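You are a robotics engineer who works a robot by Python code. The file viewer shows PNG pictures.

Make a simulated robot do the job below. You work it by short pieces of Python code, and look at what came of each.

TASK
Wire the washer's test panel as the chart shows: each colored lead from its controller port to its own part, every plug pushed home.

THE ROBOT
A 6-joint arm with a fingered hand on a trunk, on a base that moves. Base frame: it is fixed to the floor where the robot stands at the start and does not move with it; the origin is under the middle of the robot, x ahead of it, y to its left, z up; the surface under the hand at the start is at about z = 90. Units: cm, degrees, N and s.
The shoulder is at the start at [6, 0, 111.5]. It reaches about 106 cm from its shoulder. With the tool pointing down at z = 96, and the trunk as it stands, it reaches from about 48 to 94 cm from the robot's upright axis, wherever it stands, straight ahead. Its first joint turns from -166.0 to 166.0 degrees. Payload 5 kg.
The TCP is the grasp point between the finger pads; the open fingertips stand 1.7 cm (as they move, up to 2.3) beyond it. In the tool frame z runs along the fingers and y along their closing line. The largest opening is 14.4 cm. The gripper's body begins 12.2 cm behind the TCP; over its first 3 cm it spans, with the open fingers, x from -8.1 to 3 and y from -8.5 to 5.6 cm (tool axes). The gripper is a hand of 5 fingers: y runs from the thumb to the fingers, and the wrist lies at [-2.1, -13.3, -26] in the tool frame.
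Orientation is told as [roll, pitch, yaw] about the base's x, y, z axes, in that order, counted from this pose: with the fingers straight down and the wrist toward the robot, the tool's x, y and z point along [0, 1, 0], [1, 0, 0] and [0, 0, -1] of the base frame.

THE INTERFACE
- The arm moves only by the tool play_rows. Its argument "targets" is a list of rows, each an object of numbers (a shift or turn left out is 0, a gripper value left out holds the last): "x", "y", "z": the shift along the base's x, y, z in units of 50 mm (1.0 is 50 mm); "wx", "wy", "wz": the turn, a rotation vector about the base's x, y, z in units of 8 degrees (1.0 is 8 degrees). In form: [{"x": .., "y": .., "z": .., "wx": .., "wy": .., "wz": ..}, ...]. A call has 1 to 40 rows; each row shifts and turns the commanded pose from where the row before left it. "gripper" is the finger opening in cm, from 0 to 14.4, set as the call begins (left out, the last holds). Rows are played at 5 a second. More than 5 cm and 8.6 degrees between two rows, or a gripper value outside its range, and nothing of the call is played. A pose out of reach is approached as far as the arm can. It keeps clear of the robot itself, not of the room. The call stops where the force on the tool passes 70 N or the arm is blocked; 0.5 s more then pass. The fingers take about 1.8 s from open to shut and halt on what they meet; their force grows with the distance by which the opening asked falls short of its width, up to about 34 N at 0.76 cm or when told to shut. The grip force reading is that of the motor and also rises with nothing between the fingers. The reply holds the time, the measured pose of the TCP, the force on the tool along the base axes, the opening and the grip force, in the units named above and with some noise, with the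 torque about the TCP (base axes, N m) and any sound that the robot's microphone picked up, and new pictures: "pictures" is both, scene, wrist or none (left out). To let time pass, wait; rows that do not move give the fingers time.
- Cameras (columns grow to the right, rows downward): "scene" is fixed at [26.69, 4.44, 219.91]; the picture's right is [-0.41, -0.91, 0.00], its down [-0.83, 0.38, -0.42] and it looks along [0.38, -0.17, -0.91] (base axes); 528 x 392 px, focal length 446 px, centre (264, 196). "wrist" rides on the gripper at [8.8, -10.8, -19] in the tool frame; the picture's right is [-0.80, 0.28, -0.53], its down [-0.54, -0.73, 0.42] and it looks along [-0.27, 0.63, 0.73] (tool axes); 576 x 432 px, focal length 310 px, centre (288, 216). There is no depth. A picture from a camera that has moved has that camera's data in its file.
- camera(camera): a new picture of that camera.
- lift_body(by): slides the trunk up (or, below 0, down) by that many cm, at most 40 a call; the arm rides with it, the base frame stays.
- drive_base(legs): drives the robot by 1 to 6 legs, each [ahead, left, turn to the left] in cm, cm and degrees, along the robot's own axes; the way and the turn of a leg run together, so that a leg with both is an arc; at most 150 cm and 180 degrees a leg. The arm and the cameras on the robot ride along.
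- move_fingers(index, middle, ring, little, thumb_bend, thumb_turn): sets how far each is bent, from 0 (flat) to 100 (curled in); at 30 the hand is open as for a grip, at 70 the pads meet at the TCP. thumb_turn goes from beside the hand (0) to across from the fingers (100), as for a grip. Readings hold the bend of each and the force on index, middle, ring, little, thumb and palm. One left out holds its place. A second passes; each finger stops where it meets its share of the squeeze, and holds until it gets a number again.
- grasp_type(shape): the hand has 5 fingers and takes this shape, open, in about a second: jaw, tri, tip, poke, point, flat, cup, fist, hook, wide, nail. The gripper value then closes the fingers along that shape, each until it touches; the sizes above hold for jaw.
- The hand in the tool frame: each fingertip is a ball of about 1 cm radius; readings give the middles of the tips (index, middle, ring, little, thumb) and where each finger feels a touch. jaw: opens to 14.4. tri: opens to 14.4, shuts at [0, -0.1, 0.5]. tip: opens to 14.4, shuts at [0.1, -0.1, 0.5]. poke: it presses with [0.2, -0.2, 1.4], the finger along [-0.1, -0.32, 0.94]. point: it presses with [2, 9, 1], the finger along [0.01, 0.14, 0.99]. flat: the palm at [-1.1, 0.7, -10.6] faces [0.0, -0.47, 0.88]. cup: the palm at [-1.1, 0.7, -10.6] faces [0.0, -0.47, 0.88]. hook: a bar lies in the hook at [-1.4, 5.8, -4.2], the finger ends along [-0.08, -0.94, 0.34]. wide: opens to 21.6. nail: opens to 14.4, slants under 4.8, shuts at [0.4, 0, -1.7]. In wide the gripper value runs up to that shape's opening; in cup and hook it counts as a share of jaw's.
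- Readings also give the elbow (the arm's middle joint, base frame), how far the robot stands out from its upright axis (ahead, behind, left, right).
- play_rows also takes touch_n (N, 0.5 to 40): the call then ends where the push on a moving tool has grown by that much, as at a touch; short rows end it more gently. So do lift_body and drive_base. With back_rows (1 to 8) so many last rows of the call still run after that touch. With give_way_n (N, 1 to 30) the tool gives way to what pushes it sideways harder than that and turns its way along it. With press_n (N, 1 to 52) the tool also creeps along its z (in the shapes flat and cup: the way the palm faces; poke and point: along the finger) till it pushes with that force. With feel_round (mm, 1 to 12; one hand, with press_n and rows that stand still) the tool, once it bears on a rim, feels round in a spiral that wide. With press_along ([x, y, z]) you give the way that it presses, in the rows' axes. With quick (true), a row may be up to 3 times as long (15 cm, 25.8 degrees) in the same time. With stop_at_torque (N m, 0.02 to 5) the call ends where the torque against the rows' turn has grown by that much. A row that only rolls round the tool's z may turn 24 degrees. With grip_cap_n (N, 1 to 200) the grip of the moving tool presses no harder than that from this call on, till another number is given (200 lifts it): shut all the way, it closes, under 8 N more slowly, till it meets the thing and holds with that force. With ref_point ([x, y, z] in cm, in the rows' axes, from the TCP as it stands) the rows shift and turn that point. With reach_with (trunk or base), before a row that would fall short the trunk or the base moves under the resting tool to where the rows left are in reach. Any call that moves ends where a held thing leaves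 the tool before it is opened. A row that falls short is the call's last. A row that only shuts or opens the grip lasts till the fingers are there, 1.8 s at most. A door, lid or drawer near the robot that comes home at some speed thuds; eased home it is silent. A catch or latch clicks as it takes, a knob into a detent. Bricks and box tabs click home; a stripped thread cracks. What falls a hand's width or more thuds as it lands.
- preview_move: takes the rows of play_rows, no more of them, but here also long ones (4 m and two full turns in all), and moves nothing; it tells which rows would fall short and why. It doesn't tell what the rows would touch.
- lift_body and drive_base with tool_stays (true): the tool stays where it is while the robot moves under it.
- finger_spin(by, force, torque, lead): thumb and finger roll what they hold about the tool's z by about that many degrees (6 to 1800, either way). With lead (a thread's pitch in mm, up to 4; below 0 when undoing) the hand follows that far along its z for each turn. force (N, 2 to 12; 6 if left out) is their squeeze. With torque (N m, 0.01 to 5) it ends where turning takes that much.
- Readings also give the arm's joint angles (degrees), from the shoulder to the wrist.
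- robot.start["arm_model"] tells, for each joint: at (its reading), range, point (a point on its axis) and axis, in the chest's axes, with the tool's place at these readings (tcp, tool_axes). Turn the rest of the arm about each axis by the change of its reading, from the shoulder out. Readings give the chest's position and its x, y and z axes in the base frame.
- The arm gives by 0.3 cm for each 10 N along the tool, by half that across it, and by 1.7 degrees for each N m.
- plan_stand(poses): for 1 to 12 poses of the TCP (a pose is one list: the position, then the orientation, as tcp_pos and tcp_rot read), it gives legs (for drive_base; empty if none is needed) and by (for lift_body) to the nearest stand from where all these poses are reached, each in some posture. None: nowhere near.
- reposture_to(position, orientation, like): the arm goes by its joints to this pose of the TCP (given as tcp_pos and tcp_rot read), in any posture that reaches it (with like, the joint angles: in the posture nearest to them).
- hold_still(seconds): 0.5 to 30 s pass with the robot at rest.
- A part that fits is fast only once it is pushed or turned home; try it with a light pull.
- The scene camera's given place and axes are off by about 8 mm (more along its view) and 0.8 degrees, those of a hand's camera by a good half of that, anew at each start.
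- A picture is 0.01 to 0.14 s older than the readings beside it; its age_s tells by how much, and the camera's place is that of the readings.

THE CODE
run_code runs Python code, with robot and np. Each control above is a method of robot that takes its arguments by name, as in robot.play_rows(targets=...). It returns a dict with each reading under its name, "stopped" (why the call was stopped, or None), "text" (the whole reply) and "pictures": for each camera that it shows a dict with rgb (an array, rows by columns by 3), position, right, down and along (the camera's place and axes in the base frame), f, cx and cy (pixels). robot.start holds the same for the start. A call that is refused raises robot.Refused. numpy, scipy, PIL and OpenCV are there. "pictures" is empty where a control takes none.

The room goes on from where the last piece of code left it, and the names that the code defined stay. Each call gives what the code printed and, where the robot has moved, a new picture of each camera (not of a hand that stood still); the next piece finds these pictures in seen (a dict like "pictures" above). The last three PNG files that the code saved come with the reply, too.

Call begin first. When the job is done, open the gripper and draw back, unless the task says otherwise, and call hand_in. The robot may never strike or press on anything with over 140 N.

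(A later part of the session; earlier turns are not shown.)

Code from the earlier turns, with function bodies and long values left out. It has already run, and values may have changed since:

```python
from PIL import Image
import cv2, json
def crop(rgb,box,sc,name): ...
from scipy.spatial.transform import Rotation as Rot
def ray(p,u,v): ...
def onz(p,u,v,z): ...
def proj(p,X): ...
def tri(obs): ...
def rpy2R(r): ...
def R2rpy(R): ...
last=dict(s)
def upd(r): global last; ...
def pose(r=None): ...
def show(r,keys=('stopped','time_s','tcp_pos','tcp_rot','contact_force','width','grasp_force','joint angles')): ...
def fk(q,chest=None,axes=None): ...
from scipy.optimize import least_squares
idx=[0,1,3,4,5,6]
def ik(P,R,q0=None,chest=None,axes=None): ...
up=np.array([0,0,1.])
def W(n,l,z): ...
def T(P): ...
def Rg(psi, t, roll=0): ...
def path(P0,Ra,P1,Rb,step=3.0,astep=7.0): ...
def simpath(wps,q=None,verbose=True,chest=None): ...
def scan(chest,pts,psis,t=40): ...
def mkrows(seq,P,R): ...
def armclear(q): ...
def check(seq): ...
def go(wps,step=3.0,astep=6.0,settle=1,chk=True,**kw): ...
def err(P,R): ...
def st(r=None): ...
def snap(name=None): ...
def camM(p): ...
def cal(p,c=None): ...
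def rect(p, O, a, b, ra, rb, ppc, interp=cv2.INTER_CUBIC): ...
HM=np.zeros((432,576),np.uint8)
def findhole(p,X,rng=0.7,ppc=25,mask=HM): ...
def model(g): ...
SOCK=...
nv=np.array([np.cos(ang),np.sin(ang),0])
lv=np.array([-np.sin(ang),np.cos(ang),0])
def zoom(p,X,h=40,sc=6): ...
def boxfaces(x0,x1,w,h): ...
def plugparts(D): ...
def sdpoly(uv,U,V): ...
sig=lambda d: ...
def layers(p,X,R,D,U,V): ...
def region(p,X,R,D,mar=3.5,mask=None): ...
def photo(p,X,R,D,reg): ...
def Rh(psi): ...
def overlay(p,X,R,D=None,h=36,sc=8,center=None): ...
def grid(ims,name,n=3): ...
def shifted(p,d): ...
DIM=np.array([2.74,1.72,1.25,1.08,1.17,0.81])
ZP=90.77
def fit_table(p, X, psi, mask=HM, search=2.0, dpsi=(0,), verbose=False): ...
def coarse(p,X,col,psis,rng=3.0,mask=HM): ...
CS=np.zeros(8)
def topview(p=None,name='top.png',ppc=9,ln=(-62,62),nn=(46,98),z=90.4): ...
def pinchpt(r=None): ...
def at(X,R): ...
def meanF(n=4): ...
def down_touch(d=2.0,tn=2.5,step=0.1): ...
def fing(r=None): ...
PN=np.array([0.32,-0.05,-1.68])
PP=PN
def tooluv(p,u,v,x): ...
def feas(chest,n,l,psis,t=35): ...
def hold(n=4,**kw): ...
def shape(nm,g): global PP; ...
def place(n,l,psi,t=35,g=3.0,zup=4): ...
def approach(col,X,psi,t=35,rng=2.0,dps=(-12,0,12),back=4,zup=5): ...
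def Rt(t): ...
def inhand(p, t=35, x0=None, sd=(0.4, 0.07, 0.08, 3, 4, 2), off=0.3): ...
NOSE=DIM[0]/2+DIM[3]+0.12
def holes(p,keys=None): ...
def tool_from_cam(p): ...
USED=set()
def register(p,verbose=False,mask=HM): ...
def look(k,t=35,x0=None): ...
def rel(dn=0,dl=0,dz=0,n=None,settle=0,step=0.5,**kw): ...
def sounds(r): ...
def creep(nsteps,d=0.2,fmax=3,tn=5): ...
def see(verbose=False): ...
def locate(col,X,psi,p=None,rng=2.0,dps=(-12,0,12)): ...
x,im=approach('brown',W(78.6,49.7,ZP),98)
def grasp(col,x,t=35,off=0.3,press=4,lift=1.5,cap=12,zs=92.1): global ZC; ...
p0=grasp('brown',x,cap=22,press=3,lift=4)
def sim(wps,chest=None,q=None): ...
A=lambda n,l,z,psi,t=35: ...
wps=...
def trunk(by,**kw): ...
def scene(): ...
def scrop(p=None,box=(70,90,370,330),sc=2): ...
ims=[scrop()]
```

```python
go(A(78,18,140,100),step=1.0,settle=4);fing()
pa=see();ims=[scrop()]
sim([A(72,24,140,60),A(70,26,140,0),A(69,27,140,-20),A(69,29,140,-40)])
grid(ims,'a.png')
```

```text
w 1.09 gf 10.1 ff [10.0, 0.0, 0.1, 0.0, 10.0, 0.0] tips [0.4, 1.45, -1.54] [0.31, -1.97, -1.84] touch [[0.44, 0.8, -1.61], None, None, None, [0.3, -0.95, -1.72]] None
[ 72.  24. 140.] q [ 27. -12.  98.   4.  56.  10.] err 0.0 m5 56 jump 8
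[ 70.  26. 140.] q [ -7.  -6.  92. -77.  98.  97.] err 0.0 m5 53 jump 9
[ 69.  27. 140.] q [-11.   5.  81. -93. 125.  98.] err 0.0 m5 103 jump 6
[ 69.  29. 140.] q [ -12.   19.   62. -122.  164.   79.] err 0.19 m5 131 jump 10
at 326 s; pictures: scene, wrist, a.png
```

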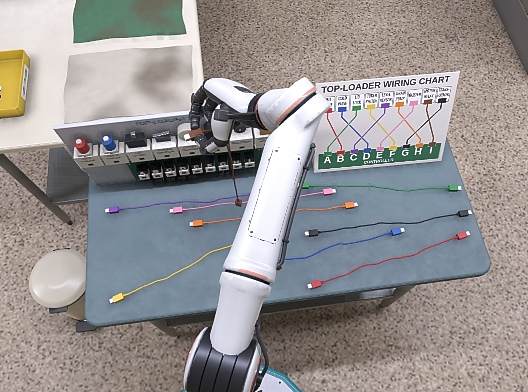

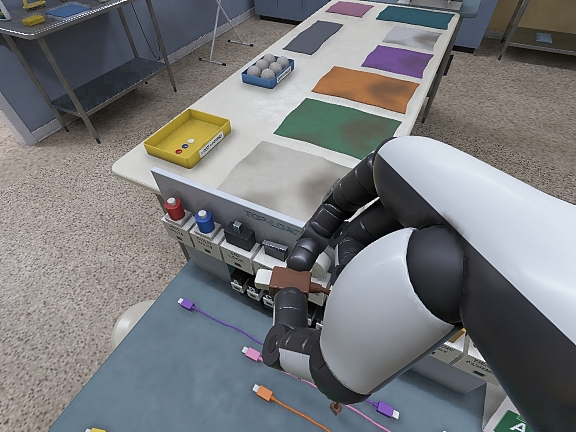

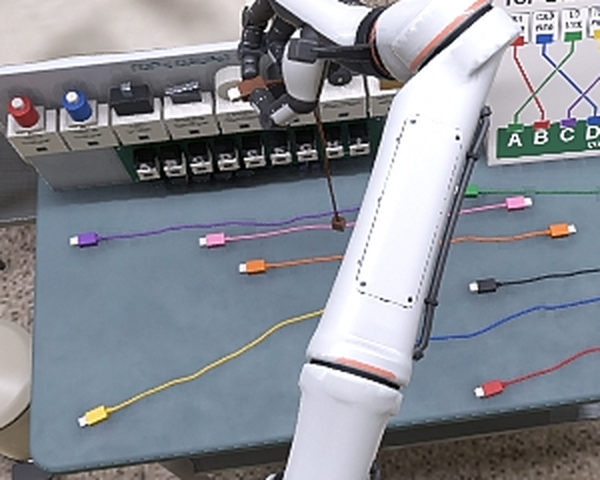

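```python
print('tail',T(tri([(cal(seen['scene'],CS),239,202),(cal(seen['wrist']),337,408)])[0]))
go([A(74,26,140,60),A(73,32,140,0),A(73.5,34,140,-25)],step=1.2,astep=3,settle=3);fing();st()
upd(robot.hold_still(seconds=3))
ims=[scrop()]
trunk(-6);ims.append(scrop());grid(ims,'a.png')
```

```text
tail [80.57 11.23 96.77]
w 1.09 gf 10.1 ff [10.9, 0.1, 0.1, 0.0, 10.9, 0.0] tips [0.4, 1.45, -1.54] [0.28, -1.88, -1.77] touch [[0.44, 0.67, -1.47], None, None, None, [0.3, -1.03, -1.69]] None
t 337.4 TCP [ 73.92  33.75 138.63] F [ 0.1  -0.38 -0.08] w 1.09 gf 10.1 q [ -15.   22.   58. -107.  144.   87.] stop None
at 342 s; pictures: scene, wrist, a.png
```

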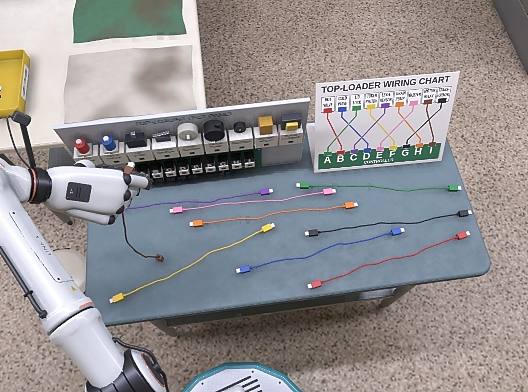

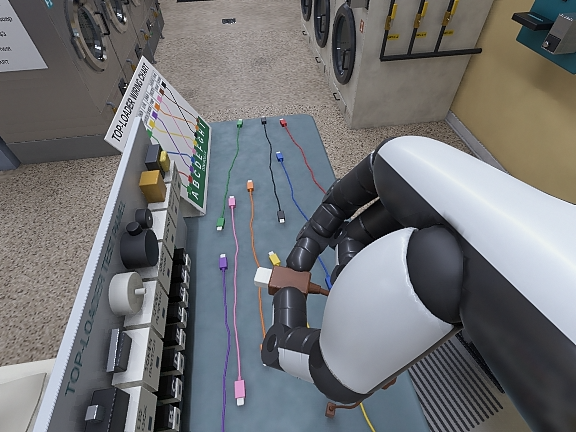

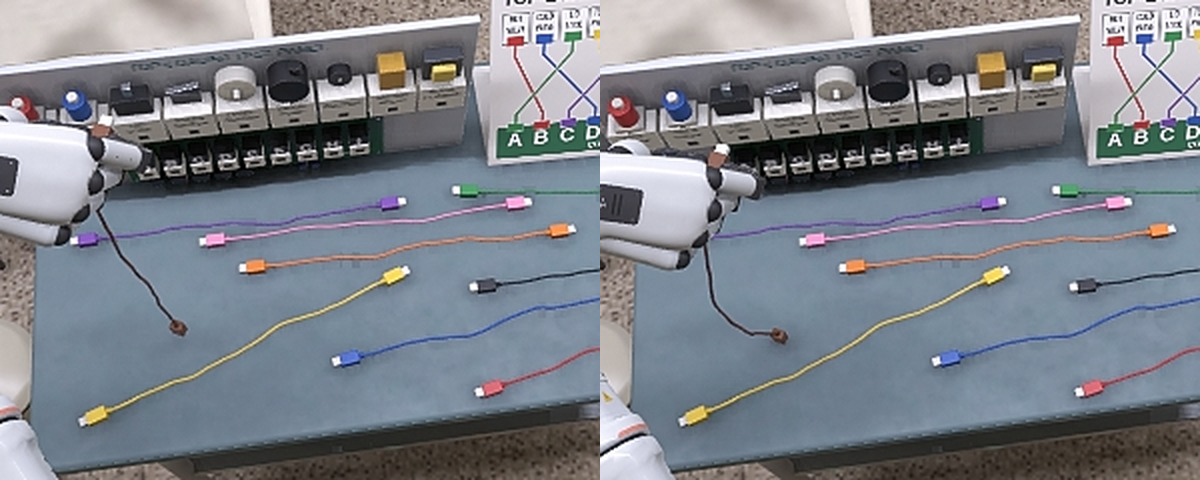

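```python
go(A(78,23,132,-40),step=1.0,astep=3);ims=[scrop()]
trunk(-5);go(A(81,16,127,-40),step=1.0);trunk(-7);ims.append(scrop())
go(A(83,10,120,-35),step=1.0);trunk(-10);ims.append(scrop());st()
go(A(84,6.6,101,-10),step=1.2,astep=3);ims.append(scrop());st();fing()
grid(ims,'a.png',2)
```

```text
t 354.8 TCP [ 83.46   9.48 108.25] F [-0.15  0.16 -0.6 ] w 1.11 gf 9.9 q [ 10.  32.  47. -94. 125.  90.] stop None
t 357.5 TCP [84.73  6.6  99.39] F [ 0.41  0.02 -0.4 ] w 1.12 gf 10.0 q [ 17.  15.  83. -69.  74. 106.] stop None
w 1.12 gf 10.0 ff [11.6, 0.1, 0.0, 0.0, 11.5, 0.0] tips [0.4, 1.45, -1.54] [0.28, -1.88, -1.77] touch [[0.42, 0.85, -1.45], None, None, None, [0.23, -1.08, -1.6]] None
at 358 s; pictures: scene, wrist, a.png
```

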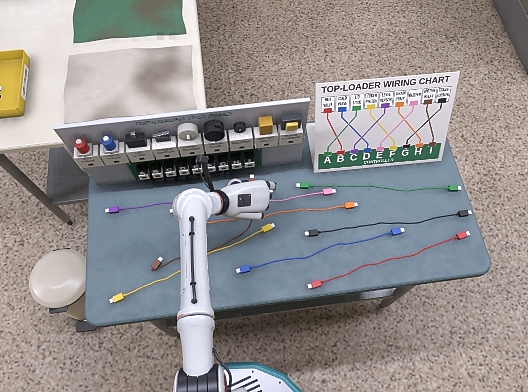

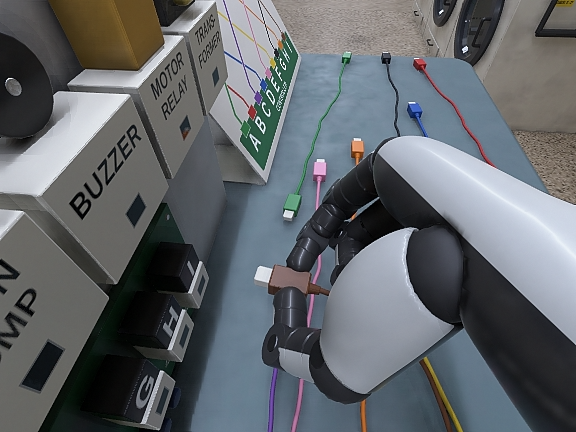

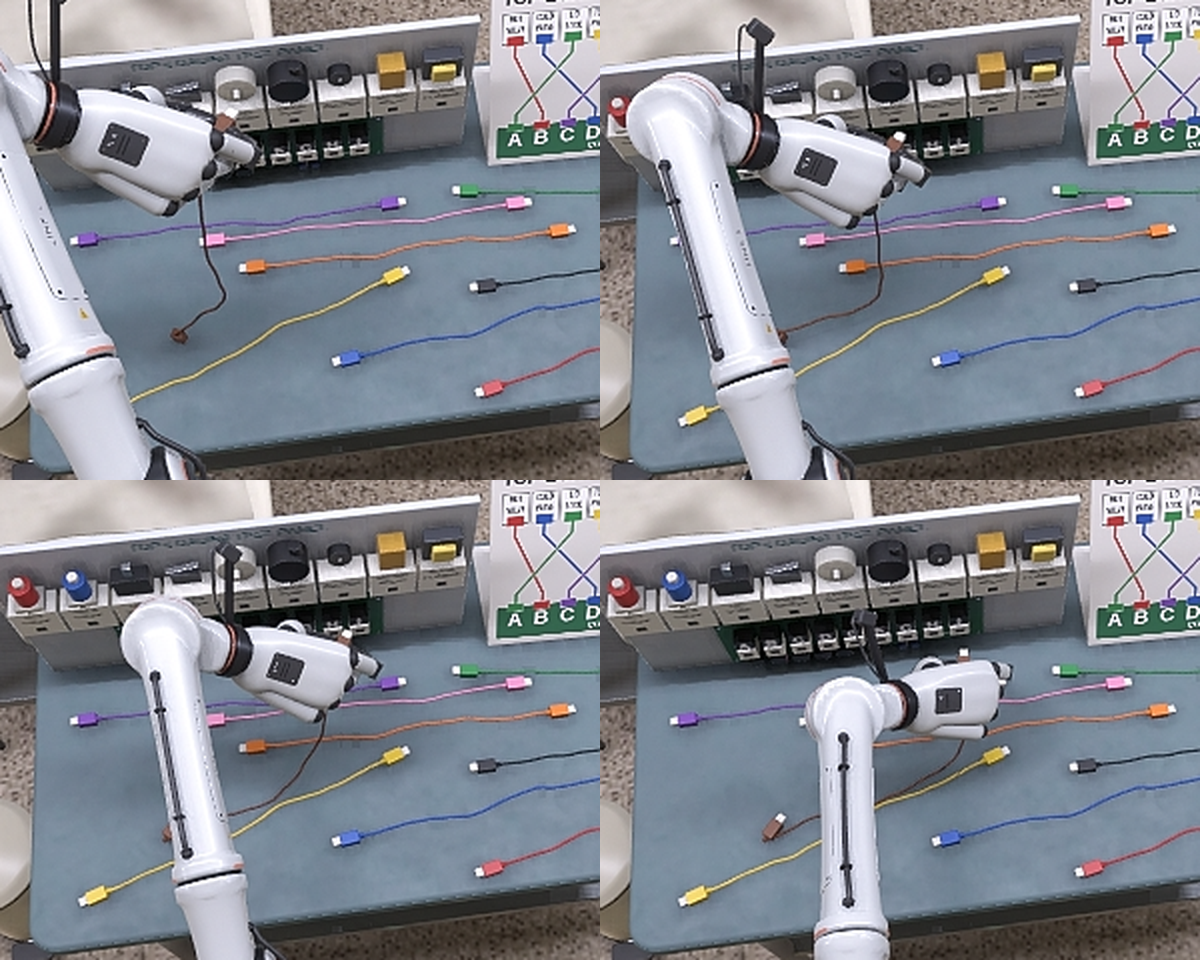

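```python
def camclear(P,R):
    c=T(P+R@np.array([8.8,-10.8,-19.5]));
    return np.linalg.norm([max(0,91.5-c[0]),max(0,c[2]-127),max(0,c[1]-55)])
_check=check
def check(seq):
    c=_check(seq);cc=min(camclear(*s_) for s_ in seq);c['cam']=round(cc,1)
    if cc<3.2: c['clear']=0
    return c
def inhand(p,t=35,dz=None,sd=(0.4,0.15,0.02,3,1.0,3),off=0.3):
    Rp=p['R']@Rt(t);O=p['P']+p['R']@PP
    dz=ZP-ZC-0.08 if dz is None else dz
    prior=np.array([off,0.0,dz,0,0,0.]);x=prior.copy();sd=np.array(sd)
    def po(x): return O+Rp@x[:3],Rp@Rot.from_euler('xyz',x[3:],degrees=True).as_matrix()
    m=np.zeros((432,576),np.uint8)
    if PP is PN: cv2.circle(m,(290,303),19,1,-1);cv2.circle(m,(301,256),17,1,-1);m[:,285:]=1
    else: cv2.circle(m,(278,311),18,1,-1);cv2.circle(m,(289,266),16,1,-1);m[:,275:]=1
    sc=np.array([1,1,1,20,20,20.])
    for mar in (6,3,3):
        rg=region(p,*po(x),DIM,mar,m)
        oo=least_squares(lambda d:np.r_[photo(p,*po(x+(d-1)*sc),DIM,rg)*0.3,(x+(d-1)*sc-prior)/sd],np.ones(6),diff_step=0.01,max_nfev=20)
        x=x+(oo.x-1)*sc
    X,R=po(x)
    return x,X,R
HMN=HM.copy();cv2.fillPoly(HMN,[np.array([(255,280),(330,280),(400,380),(350,410),(255,375)])],1)
def see(verbose=False):
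    return register(cal(snap()),verbose,HMN if PP is PN else HM)[0]
def look(k,t=35,**kw):
    p=see(True);x,X,R=inhand(p,t,**kw);tip=X+R[:,0]*NOSE
    print('inhand',x,'| nose-sock',T(tip-SOCK[k]),'| axis',np.degrees(T(R[:,0])[1:]),'| cam-read',T(p['P']+p['R']@PP-pinchpt()),'| ff',last['finger forces'][0],last['finger forces'][4])
    return p,x,T(tip-SOCK[k]),overlay(p,X,R,h=45,sc=5,center=tip)
x0,X,R=inhand(p0,dz=ZP-ZC);print('on table',x0,T(X));ims=[overlay(p0,X,R,h=45,sc=5,center=X+R[:,0]*NOSE)]
go(A(86,6.62,98.88,0),step=1,astep=3,settle=3)
p,x,e,im=look('I');ims.append(im);grid(ims,'a.png')
```

```text
on table [ 0.4   0.15 -0.3   1.49 -0.32  5.48] [78.53 49.12 90.86]
reg 6 [-0.03 -0.02  0.08] [-0.06 -0.04  0.06] 0.02
inhand [ 0.46  0.14 -0.38  1.81 -2.71  3.  ] | nose-sock [-2.56  0.25  0.2 ] | axis [2.62 2.69] | cam-read [-0.12  0.06 -0.02] | ff 9.8 10.0
at 360 s; pictures: scene, wrist, a.png
```

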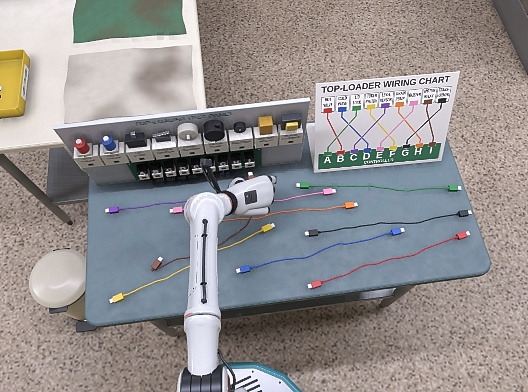

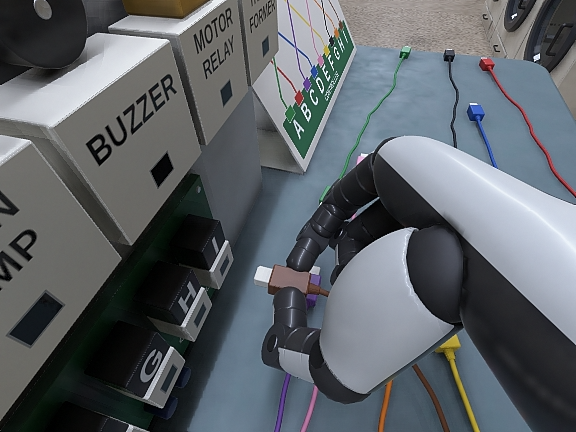

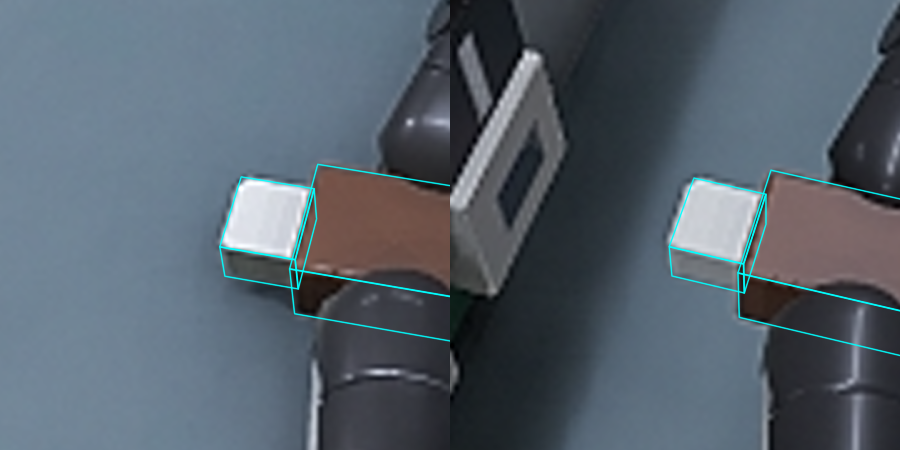

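```python
def relpose(dn=0,dl=0,dz=0,yaw=0,pitch=0,about=None,settle=2,**kw):
    # turn about the point 'about' (default: the nose), pitch>0 = nose up
    P,R=pose();about=pinchpt()+nv*2.9-up*.4 if about is None else about
    dR=Rot.from_rotvec(np.radians(yaw)*up-np.radians(pitch)*lv).as_matrix()
    P1=about+dR@(P-about)+W(dn,dl,dz)
    return upd(robot.play_rows(targets=mkrows(path(P,R,P1,dR@R,0.7,3),P,R)+[{'x':0}]*settle,**kw))
relpose(1.7,-0.25,-0.12,yaw=-2.5,pitch=-1)
p,x,e,im=look('I');ims=[im]
rel(0.4,-e[1],-(e[2]-0.05),settle=2)
creep(9,fmax=6,tn=8)
p,x,e,im=look('I');ims.append(im);grid(ims,'a.png')
```

```text
reg 7 [-0.1  -0.03  0.13] [-0.01 -0.05  0.  ] 0.05
inhand [ 0.46  0.14 -0.38  1.67 -3.1   3.02] | nose-sock [-0.85  0.05  0.08] | axis [0.37 2.37] | cam-read [-0.03 -0.01  0.04] | ff 9.9 9.9
0 [88.31  6.37 98.77] [-0.01 -0.3   0.06] 9.9 9.9 None []
1 [88.39  6.46 98.83] [ 0.1  -0.1  -0.05] 9.9 9.9 None []
2 [88.69  6.42 98.74] [-0.05  0.34 -0.14] 9.8 10.0 None []
3 [88.93  6.46 98.88] [-1.69 -0.22 -0.24] 19.8 19.8 None []
4 [89.03  6.43 98.89] [-3.32  0.26 -0.2 ] 19.2 19.7 None []
5 [89.09  6.44 98.79] [-4.78  0.41  0.48] 20.0 20.9 None []
6 [89.27  6.35 98.85] [-7.38  0.11  0.13] 20.4 20.4 None []
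reg 3 [-0.05  0.   -0.03] [0.01 0.05 0.04] 0.03
inhand [ 0.31  0.18 -0.38  0.27 -2.05  5.23] | nose-sock [0.57 0.08 0.09] | axis [2.55 1.3 ] | cam-read [-0.01  0.06  0.05] | ff 20.4 20.4
at 370 s; pictures: scene, wrist, a.png
```

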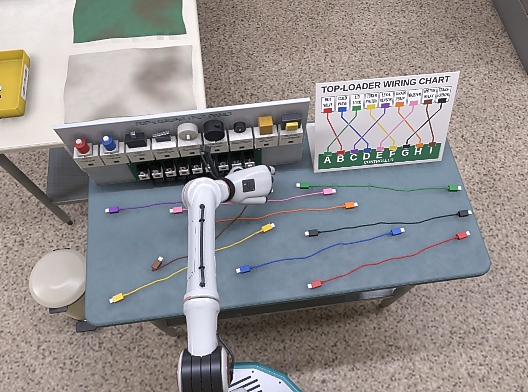

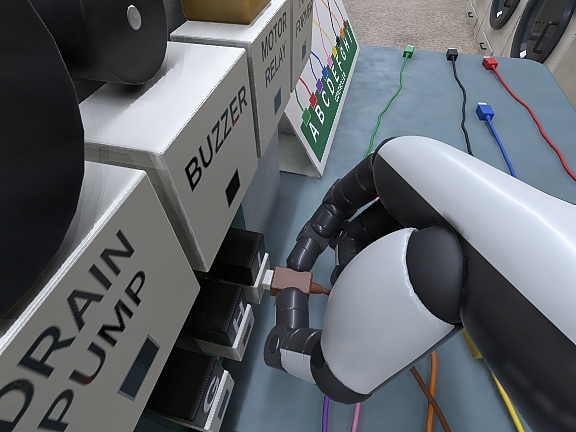

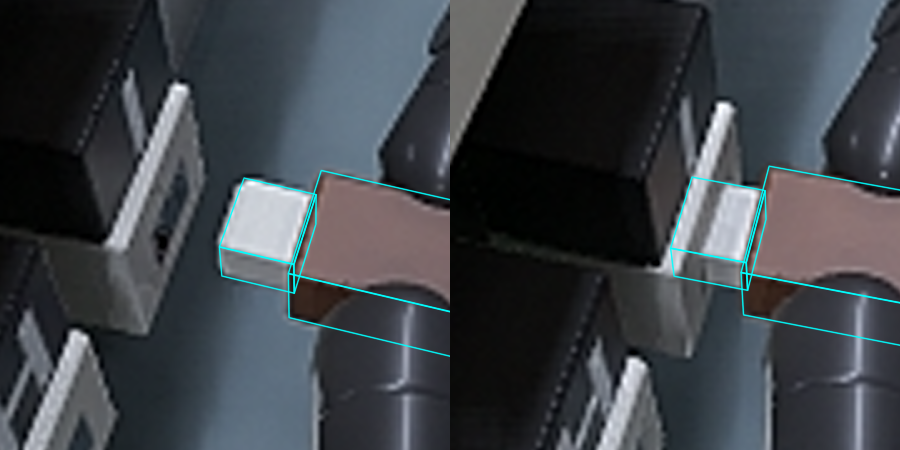

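```python
creep(8,d=0.15,fmax=16,tn=10)
print(last['text'])
p,x,e,im=look('I');grid([im,zoom(p,SOCK['I'],45,5)],'a.png')
```

```text
0 [89.33  6.4  98.89] [-8.91 -0.25  0.42] 20.5 20.9 None []
1 [89.45  6.29 98.89] [-10.38  -0.24  -0.05] 20.6 21.6 None []
2 [89.48  6.3  98.9 ] [-12.69   0.08   0.  ] 20.7 21.5 None []
3 [89.66  6.39 98.85] [-11.17   0.87   0.15] 19.6 21.3 None []
4 [89.89  6.42 98.94] [-11.75   0.71   1.18] 20.1 21.5 None ['heard: snap']
5 [89.93  6.43 98.95] [-13.64   2.71   1.19] 20.3 23.7 None []
6 [89.96  6.47 98.81] [-16.97   3.66   0.88] 20.2 24.2 None []
time_s: 376.8
tcp_pos: [88.85, -19.06, 97.24]
tcp_rot: [34.4, 0.2, -108.9]
contact_force: [-15.8, 8.7, 0.5]
mean force: [-15.28, 8.23, 0.88]
moment: [-0.06, -0.15, 0.03]
width: 1.21
grasp_force: 22.0
shape: nail
bend: [74.0, 100.0, 100.0, 100.0, 50.0, 100.0]
finger forces: [20.2, 0.0, 0.0, 0.1, 24.2, 0.1]
fingertips: [[0.4, 1.41, -1.62], [-1.12, -0.32, -8.4], [-3.59, -0.57, -9.32], [-5.15, -0.8, -10.11], [0.3, -1.95, -1.85]]
touch: [[0.13, 0.76, -1.36], -, -, -, [0.11, -1.13, -1.32]]
joint angles: [19.1, 23.3, 0.0, 74.7, -63.5, 67.1, 100.1]
elbow: [38.56, 12.17, 119.67]
joints allow a turn about the tool's z of: [50.0, -70.0]
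trunk travel left (down, up): [-29.5, 29.5]
robot x, y, heading: [16.03, 18.14, 0.1]
stands out: [75.1, 31.9, 31.9, 43.8]
chest position: [16.08, 18.07, 88.52]
chest axes: [[1.0, -0.0013, 0.0], [0.0013, 1.0, -0.0003], [0.0, 0.0003, 1.0]]
reg 3 [-0.07  0.1  -0.04] [0.02 0.02 0.  ] 0.01
inhand [ 0.14  0.17 -0.39  0.5  -0.09  1.78] | nose-sock [ 1.08 -0.02  0.05] | axis [-0.94 -0.48] | cam-read [-0.03  0.01  0.13] | ff 20.1 24.1
at 377 s; pictures: scene, wrist, a.png
```

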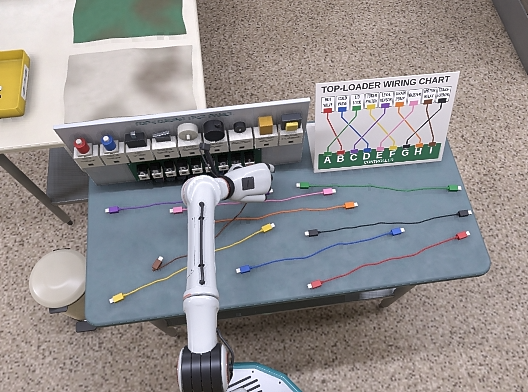

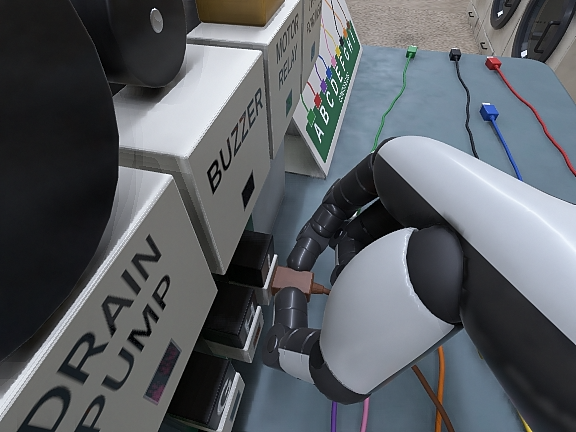

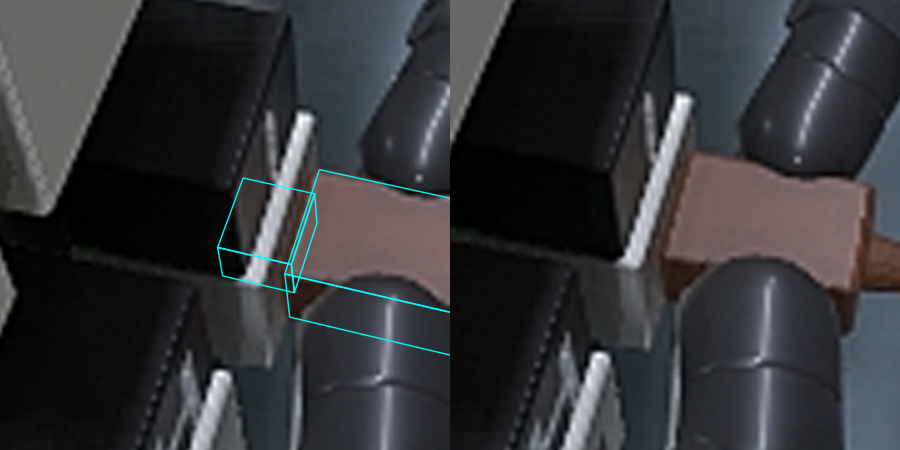

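```python
def unload():
    for i in range(8):
        r=rel(-0.15,settle=2);F=T(r['mean force'])
        if F[0]>-2.5: break
    print('unloaded',F,T(pinchpt()))
unload()
hold(6,gripper=2.9);fing()
rel(-1.5,0,1.5,step=.7,touch_n=6);rel(-4,0,3,step=1.2);USED.add('I')
go(A(80,9,103,10),settle=2)
p=see(True);XS=lambda k:SOCK[k]-nv*DIM[0]/2
grid([overlay(p,XS('I'),Rh(0),h=45,sc=5),zoom(p,XS('I'),45,5)],'a.png');topview();
```

```text
unloaded [-1.34  2.08  1.27] [89.73  6.49 98.93]
w 2.82 gf 0.0 ff [0.0, 0.1, 0.0, 0.1, 0.1, 0.0] tips [0.3, 2.55, -1.44] [0.29, -2.64, -1.72] touch None None
reg 7 [ 0.   -0.04  0.02] [ 0.03 -0.01  0.04] 0.01
at 388 s; pictures: scene, wrist, a.png, top.png
```

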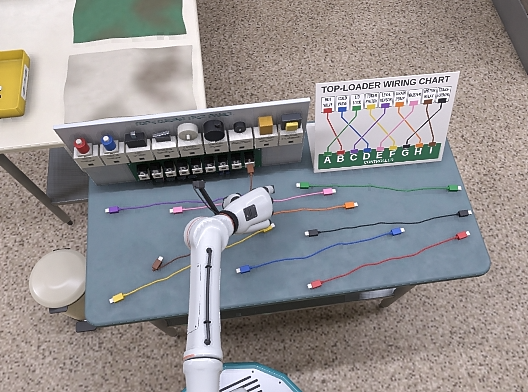

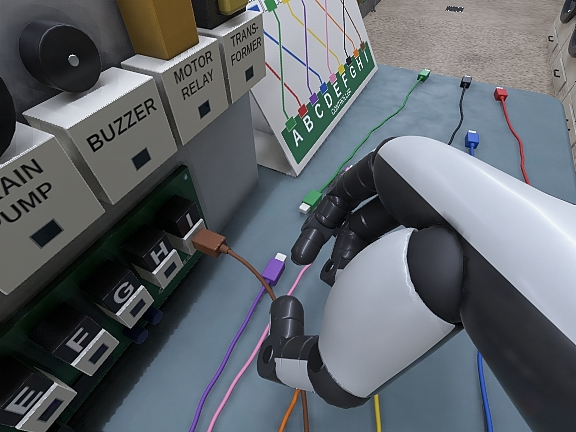

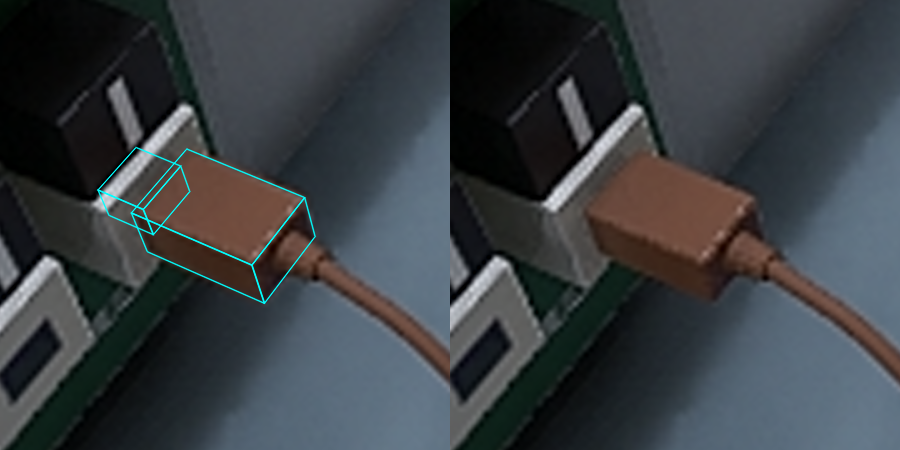

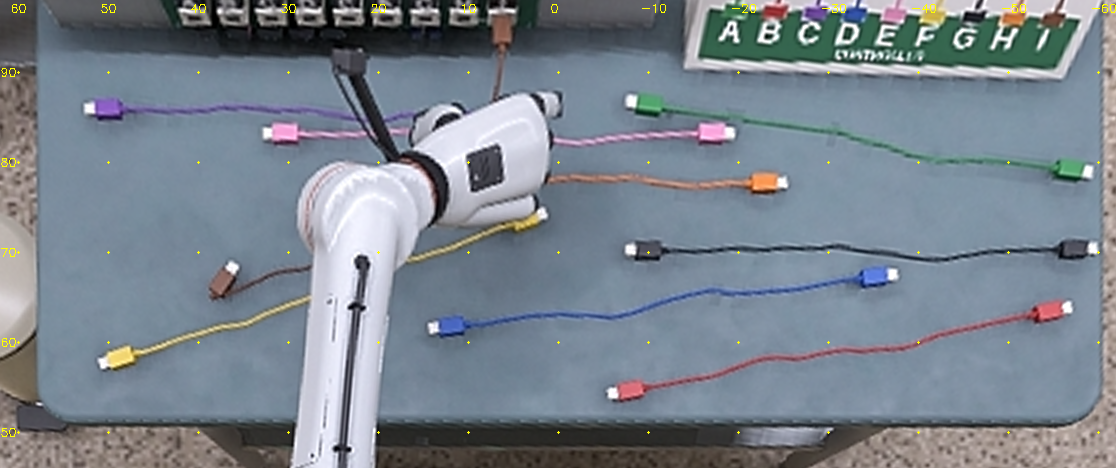

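```python
go([A(72,20,102,10),A(66,34,99,-5)],step=2.5);st()
go(A(63,36,97,-20),step=2,settle=2);st()
p=see();grid([zoom(p,W(67,37,91),60,6)],'a.png')
```

```text
t 391.1 TCP [66.7  34.04 97.47] F [-0.99 -0.18  0.4 ] w 2.82 gf 0.0 q [-20.  -3. 108. -80.  99. 122.] stop None
t 392.3 TCP [63.54 35.68 95.22] F [-1.03  0.23 -0.08] w 2.82 gf 0.0 q [-24.   5. 102. -84. 117. 128.] stop None
at 393 s; pictures: scene, wrist, a.png
```

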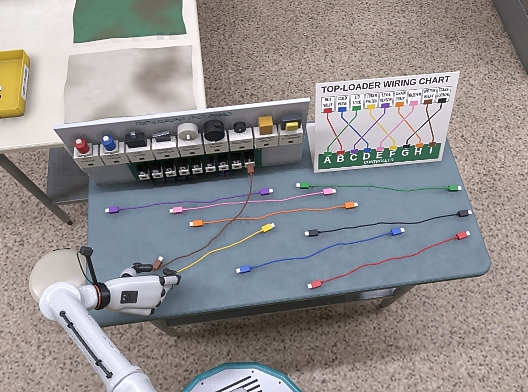

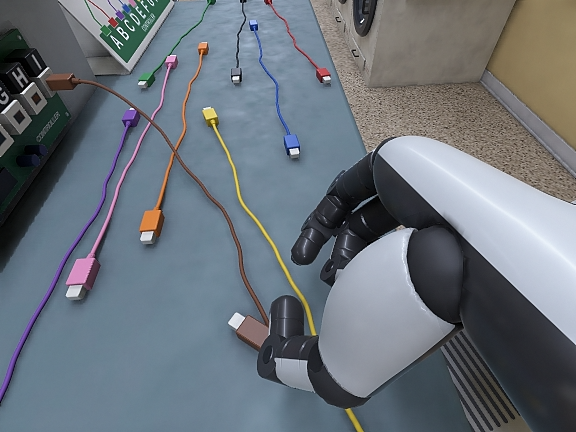

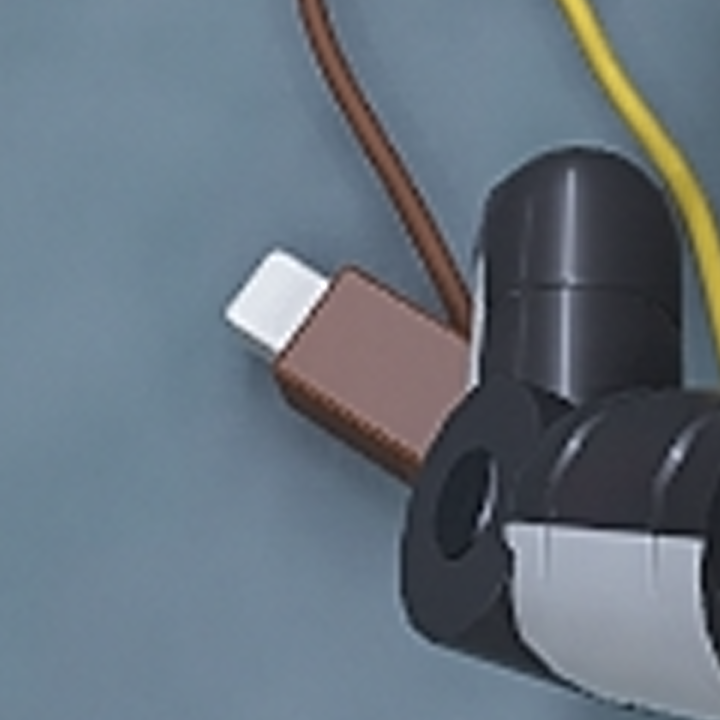

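```python
go(A(60,43,97,-10),step=2,settle=2);st()
p=see();x,rm,sc_,p=locate('brown',W(67,37,ZP),-30,p);print(x,rm,sc_)
grid([zoom(p,W(67,37,91),50,6),overlay(p,W(x[0],x[1],ZP),Rh(x[2]),h=50,sc=6)],'a.png')
```

```text
t 394.0 TCP [60.56 42.85 95.54] F [-0.02  0.95 -0.22] w 2.82 gf 0.0 q [-33.   3. 103. -84. 116. 127.] stop None
[ 66.46  37.34 -35.58] 0.6645847481741675 308.08313
at 395 s; pictures: scene, wrist, a.png
```

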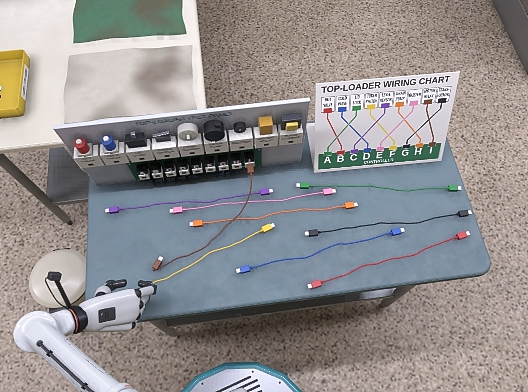

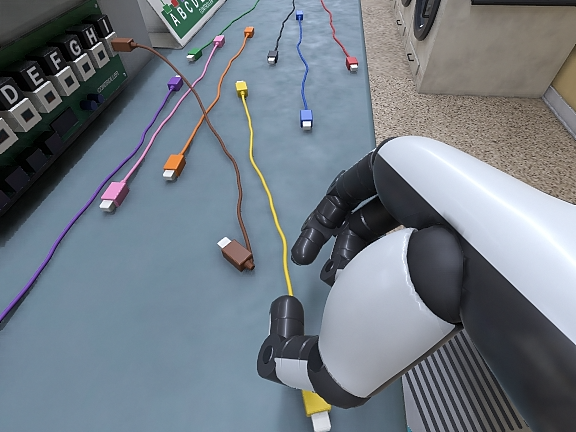

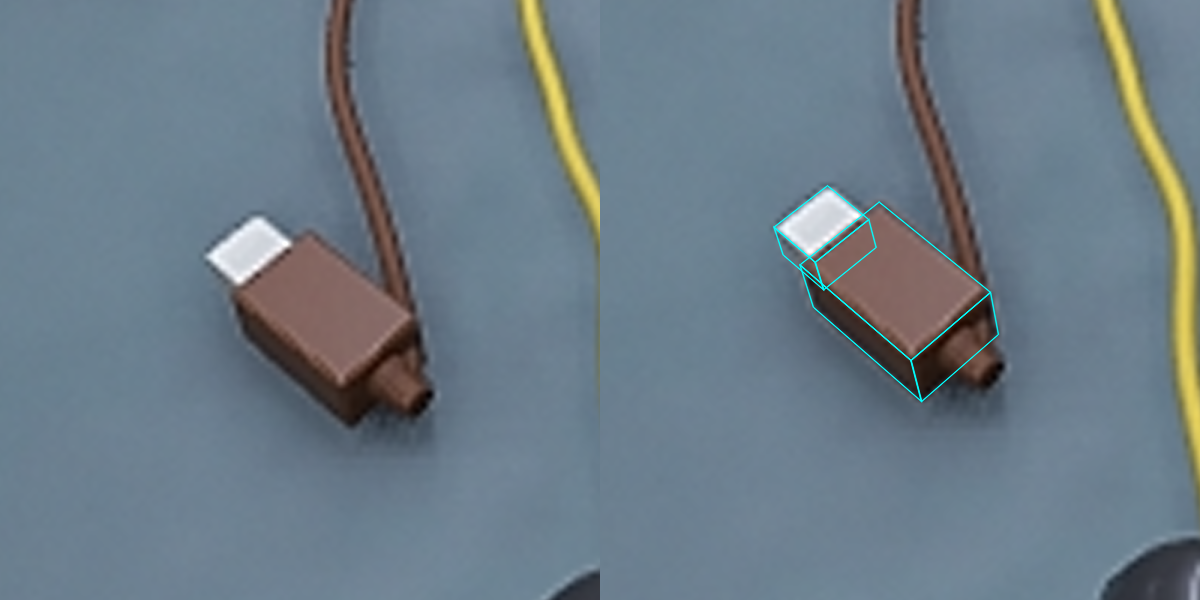

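```python
Rp=Rh(x[2]);Xp=W(x[0],x[1],90.35)
im=rect(p,Xp,-Rp[:,1],-Rp[:,0],(-6,8),(-7,5),40).copy()
for a in range(-6,8):
    for b in range(-7,5): cv2.circle(im,((a+6)*40,(b+7)*40),2 if (a,b)!=(0,0) else 4,(255,255,0),-1)
Image.fromarray(im).save('a.png')
```

```text
at 395 s; pictures: a.png
```

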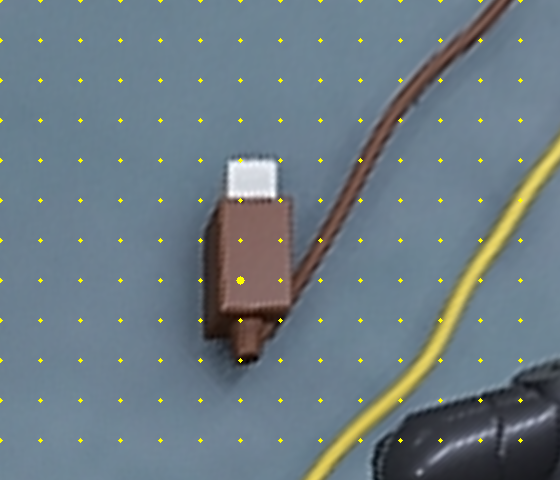

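```python
Xg=W(x[0],x[1],0)+Rp[:,0]*0.4+Rp[:,1]*0.15;R=Rg(-8,35)
go(at(Xg+up*94,R),step=2);go(at(Xg+up*92.2,R),step=.6,settle=2,touch_n=5)
down_touch(1.4,3);print(T(pinchpt()));fing()
hold(10,gripper=0,grip_cap_n=15,press_n=3,press_along=[0,0,-1]);print(T(pinchpt()));fing()
p=see();ims=[zoom(p,pinchpt(),45,5)]
rel(0,0,1.5,settle=1);fing()
go([A(68,39,93,30),A(68,40,93,80)],step=1,astep=4);fing()
p=see();ims.append(zoom(p,pinchpt(),45,5));grid(ims,'a.png')
```

```text
[66.82 37.35 91.54]
w 3.0 gf 0.1 ff [0.0, 0.1, 0.0, 0.0, 0.0, 0.1] tips [0.24, 2.45, -1.51] [0.29, -2.64, -1.72] touch None stopped in row 10: the force on the tool changed by as much as was asked; the commanded pose now lies on the row's line, as far along as the tool got
[66.69 37.38 91.36]
w 1.26 gf 15.1 ff [13.5, 0.0, 0.0, 0.0, 14.0, 0.1] tips [0.45, 1.55, -1.56] [0.35, -1.91, -1.83] touch [[0.26, 0.85, -1.35], None, None, None, [0.05, -1.03, -1.81]] None
w 1.23 gf 15.1 ff [13.1, 0.0, 0.0, 0.0, 12.9, 0.0] tips [0.45, 1.55, -1.56] [0.21, -1.89, -1.85] touch [[0.36, 0.81, -1.47], None, None, None, [0.11, -1.03, -1.92]] None
w 1.17 gf 14.8 ff [12.8, 0.1, 0.0, 0.0, 12.8, 0.0] tips [0.45, 1.55, -1.56] [0.21, -1.89, -1.85] touch [[0.28, 0.8, -1.45], None, None, None, [0.17, -1.06, -1.69]] None
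at 411 s; pictures: scene, wrist, a.png
```

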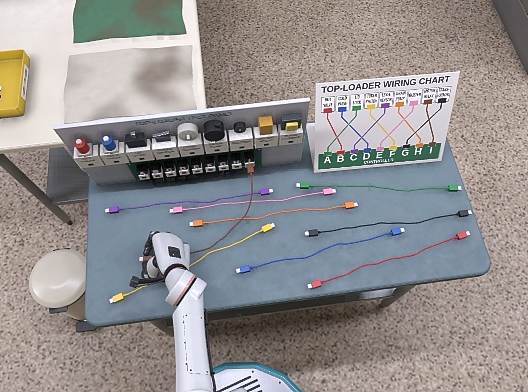

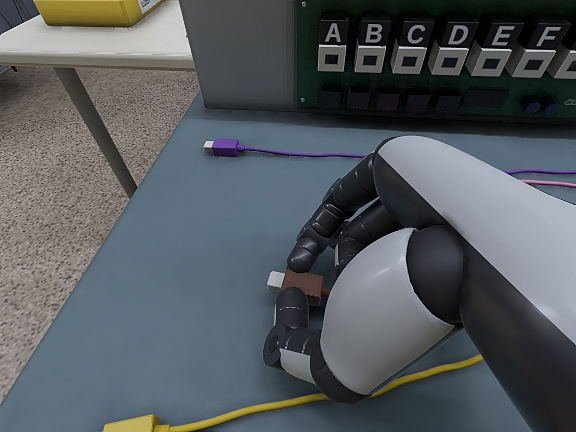

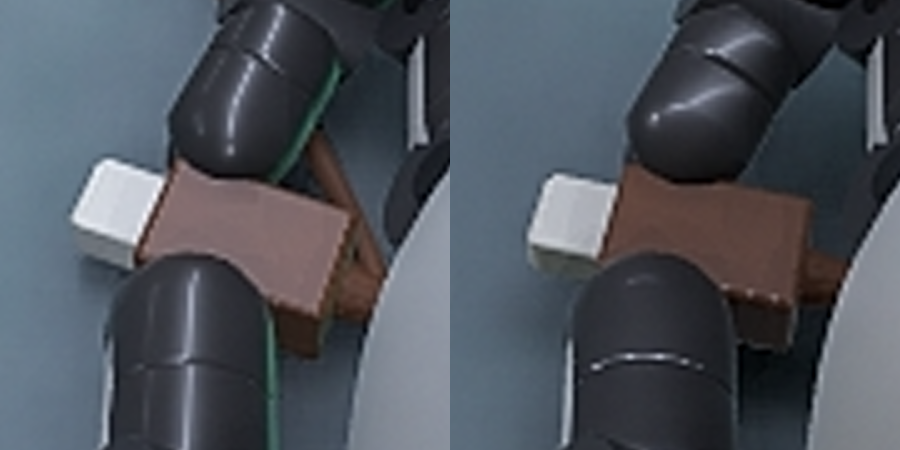

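```python
place(68,40,85,g=2.9,zup=4)
x,im=approach('brown',W(68,39.3,ZP),88);ims=[im]
p0=grasp('brown',x,cap=22,press=3,lift=3,off=0.4)
x0,X,R=inhand(p0,dz=ZP-ZC);print('on table',x0,T(X))
sim([A(68,25,102,60),A(70,5,108,15),A(74,-8,110,-10),A(84,1.6,109.9,0)])
grid(ims,'a.png')
```

```text
placed at [68.12 40.14 91.35] True
brown at [67.94 39.54 88.18] rms 0.54 score 494
touch z 91.19 closed z 91.06 [ 0.04 -0.01]
w 1.23 gf 21.6 ff [19.5, 0.0, 0.0, 0.0, 22.7, 0.0] tips [0.48, 1.61, -1.64] [0.38, -1.96, -1.87] touch [[0.24, 0.73, -1.25], None, None, None, [0.12, -1.18, -1.33]] None
w 1.16 gf 9.8 ff [10.2, 0.0, 0.0, 0.0, 10.2, 0.1] tips [0.4, 1.51, -1.61] [0.32, -1.86, -1.86] touch [[0.42, 0.8, -1.56], None, None, None, [0.3, -0.97, -1.72]] None
on table [ 0.4   0.15 -0.29  1.91 -0.42  2.49] [67.86 39.49 90.79]
[ 68.  25. 102.] q [ 26. -20. 119.  13.  41.   8.] err 0.0 m5 40 jump 4
[ 70.   5. 108.] q [ 32. -14. 106. -37.  51.  69.] err 0.0 m5 40 jump 6
[ 74.  -8. 110.] q [ 36.   4.  85. -56.  68.  85.] err 0.0 m5 53 jump 3
[ 84.    1.6 109.9] q [ 26.  13.  74. -56.  70.  83.] err 0.0 m5 68 jump 2
at 430 s; pictures: scene, wrist, a.png
```

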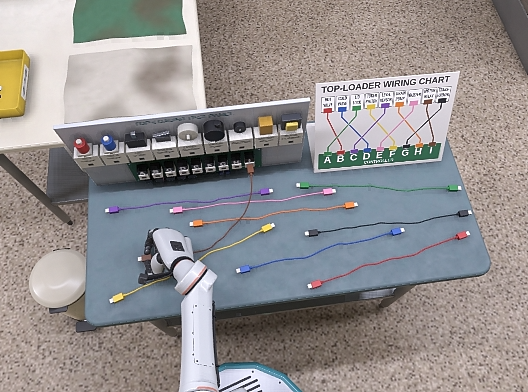

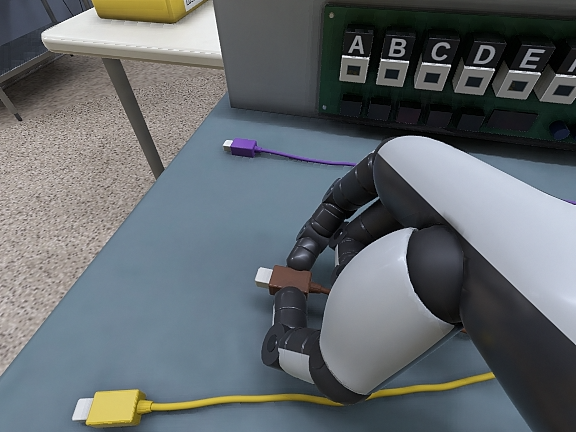

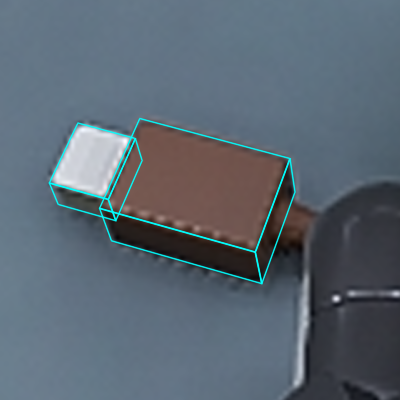

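```python
wps=[A(68,35,104,80),A(66,20,113,45),A(68,0,116,10),A(74,-6,113,0),A(86,1.62,109.86,0)]
go(wps,step=1.5,astep=4,settle=3);st();fing()
p,x,e,im=look(8);grid([im],'a.png')
```

```text
t 442.0 TCP [ 86.81   1.51 108.2 ] F [ 0.11  0.27 -0.29] w 1.18 gf 9.9 q [ 25.  16.  69. -57.  71.  83.] stop None
w 1.18 gf 9.9 ff [9.6, 0.0, 0.1, 0.1, 9.6, 0.1] tips [0.41, 1.47, -1.58] [0.39, -1.92, -1.85] touch [[0.47, 0.79, -1.53], None, None, None, [0.41, -1.0, -1.76]] None
reg 3 [ 0.07 -0.01 -0.  ] [-0.01  0.03  0.08] 0.02
inhand [ 0.44  0.11 -0.37  0.55 -1.34  2.49] | nose-sock [-2.52  0.23  0.  ] | axis [2.3  1.54] | cam-read [-0.06  0.07  0.03] | ff 9.6 9.7
at 443 s; pictures: scene, wrist, a.png
```

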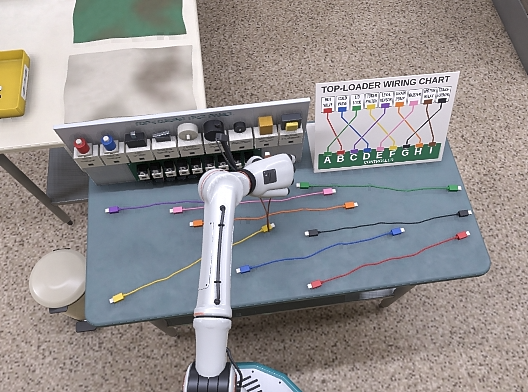

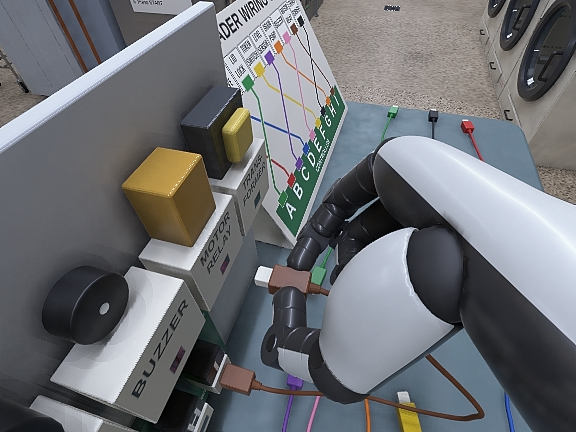

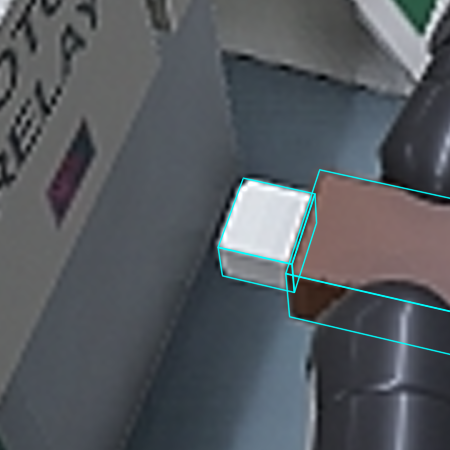

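```python
def align(k,e,x,gap=0.8,zb=0.05,t=35,**kw):
    P,R=pose();Rp=R@Rt(t)@Rot.from_euler('xyz',x[3:],degrees=True).as_matrix();yaw=np.degrees(Rp[:,0]@lv)
    relpose(-e[0]-gap,-e[1],-(e[2]-zb),yaw=-np.clip(yaw*0.8,-6,6))
    p,x,e,im=look(k,t,**kw)
    return p,x,e,im
def push(k,e,zb=0.05,fmax=17,stopdepth=None):
    rel(-e[0]-0.3,-e[1],-(e[2]-zb),settle=2);d=-0.3;log=[];snap_=False;out=None
    for i in range(16):
        s_=0.2;r=rel(s_,settle=2,touch_n=12);d+=s_;F=T(r.get('mean force',r['contact_force']));sn=sounds(r)
        log.append(f"{d:.1f}:{-F[0]:.1f}/{F[1]:.1f}/{F[2]:.1f}"+(' '+str(sn) if sn else '')+(' STOP '+r['stopped'][:50] if r['stopped'] else ''))
        if any('snap' in z or 'click' in z for z in sn): snap_=True
        if r['stopped'] and 'left the tool' in r['stopped']: out='lost';break
        if d<0.55 and -F[0]>2.5+6*max(d,0): out='rim';break
        if stopdepth and d>=stopdepth: out='partial';break
        if snap_ and -F[0]>13.5: out='home';break
        if -F[0]>fmax: out='home' if snap_ else 'force';break
    print(' | '.join(log));print('->',out,'snap',snap_,T(pinchpt()));fing()
    return out
def seated(k,p=None):
    p=p or see();X0=XS(k)
    x=np.zeros(3)
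    m=(HMN if PP is PN else HM).copy()
    f=lambda d,rg:np.r_[photo(p,X0+nv*(d[0]-1),Rh(0),DIM*[1,1,1,0.01,1,1],rg)]
    rg=region(p,X0-nv*.3,Rh(0),DIM*[1,1,1,0.01,1,1],3,m)
    ds=np.arange(-0.8,0.3,0.04);c=[(f([1+d],rg)**2).sum() for d in ds];d=ds[np.argmin(c)]
    print('socket',k,'gap',round(-d,2));return overlay(p,X0,Rh(0),h=40,sc=5)
def release(k,g=2.9):
    unload();hold(6,gripper=g);fing()
    rel(-1.2,0,1.8,step=.7,touch_n=6);rel(-3,0,3,step=1.2);USED.add(k)
p,x,e,im=align(8,e,x);ims=[im]
out=push(8,e)
if out=='home':
    release(8);S=T(SOCK[8]);go(A(81,S[1]+4,S[2]+6,10),settle=2);ims.append(seated(8))
else: ims.append(look(8)[3])
grid(ims,'a.png')
```

```text
reg 3 [0.01 0.05 0.13] [-0.01 -0.03 -0.  ] 0.05
inhand [ 0.44  0.12 -0.37  0.87 -1.41  2.39] | nose-sock [-0.8   0.02  0.02] | axis [0.41 1.38] | cam-read [ 0.06  0.11 -0.04] | ff 9.6 9.7
-0.1:-0.2/-0.2/-0.1 | 0.1:0.0/0.3/-0.3 | 0.3:1.4/0.1/0.1 | 0.5:2.9/0.4/-0.1 | 0.7:3.9/0.2/0.3 | 0.9:4.7/0.1/-0.1 | 1.1:7.0/0.6/-0.9 | 1.3:9.6/0.1/-0.5 | 1.5:13.2/0.6/-0.1 | 1.7:13.2/0.9/-0.0 | 1.9:15.2/1.8/-0.6 | 2.1:15.9/1.9/-0.4 | 2.3:17.2/2.7/-0.5
-> force snap False [ 90.26   1.37 110.24]
w 1.2 gf 21.8 ff [20.2, 0.1, 0.0, 0.0, 23.8, 0.1] tips [0.31, 1.49, -1.61] [-0.13, -1.8, -1.87] touch [[0.08, 0.79, -1.2], None, None, None, [-0.32, -0.95, -1.41]] None
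inhand [-0.14  0.16 -0.37  1.78 -0.91  2.78] | nose-sock [1.09 0.07 0.37] | axis [0.65 1.18] | cam-read [-0.05  0.12 -0.07] | ff 20.1 23.9
at 458 s; pictures: scene, wrist, a.png
```

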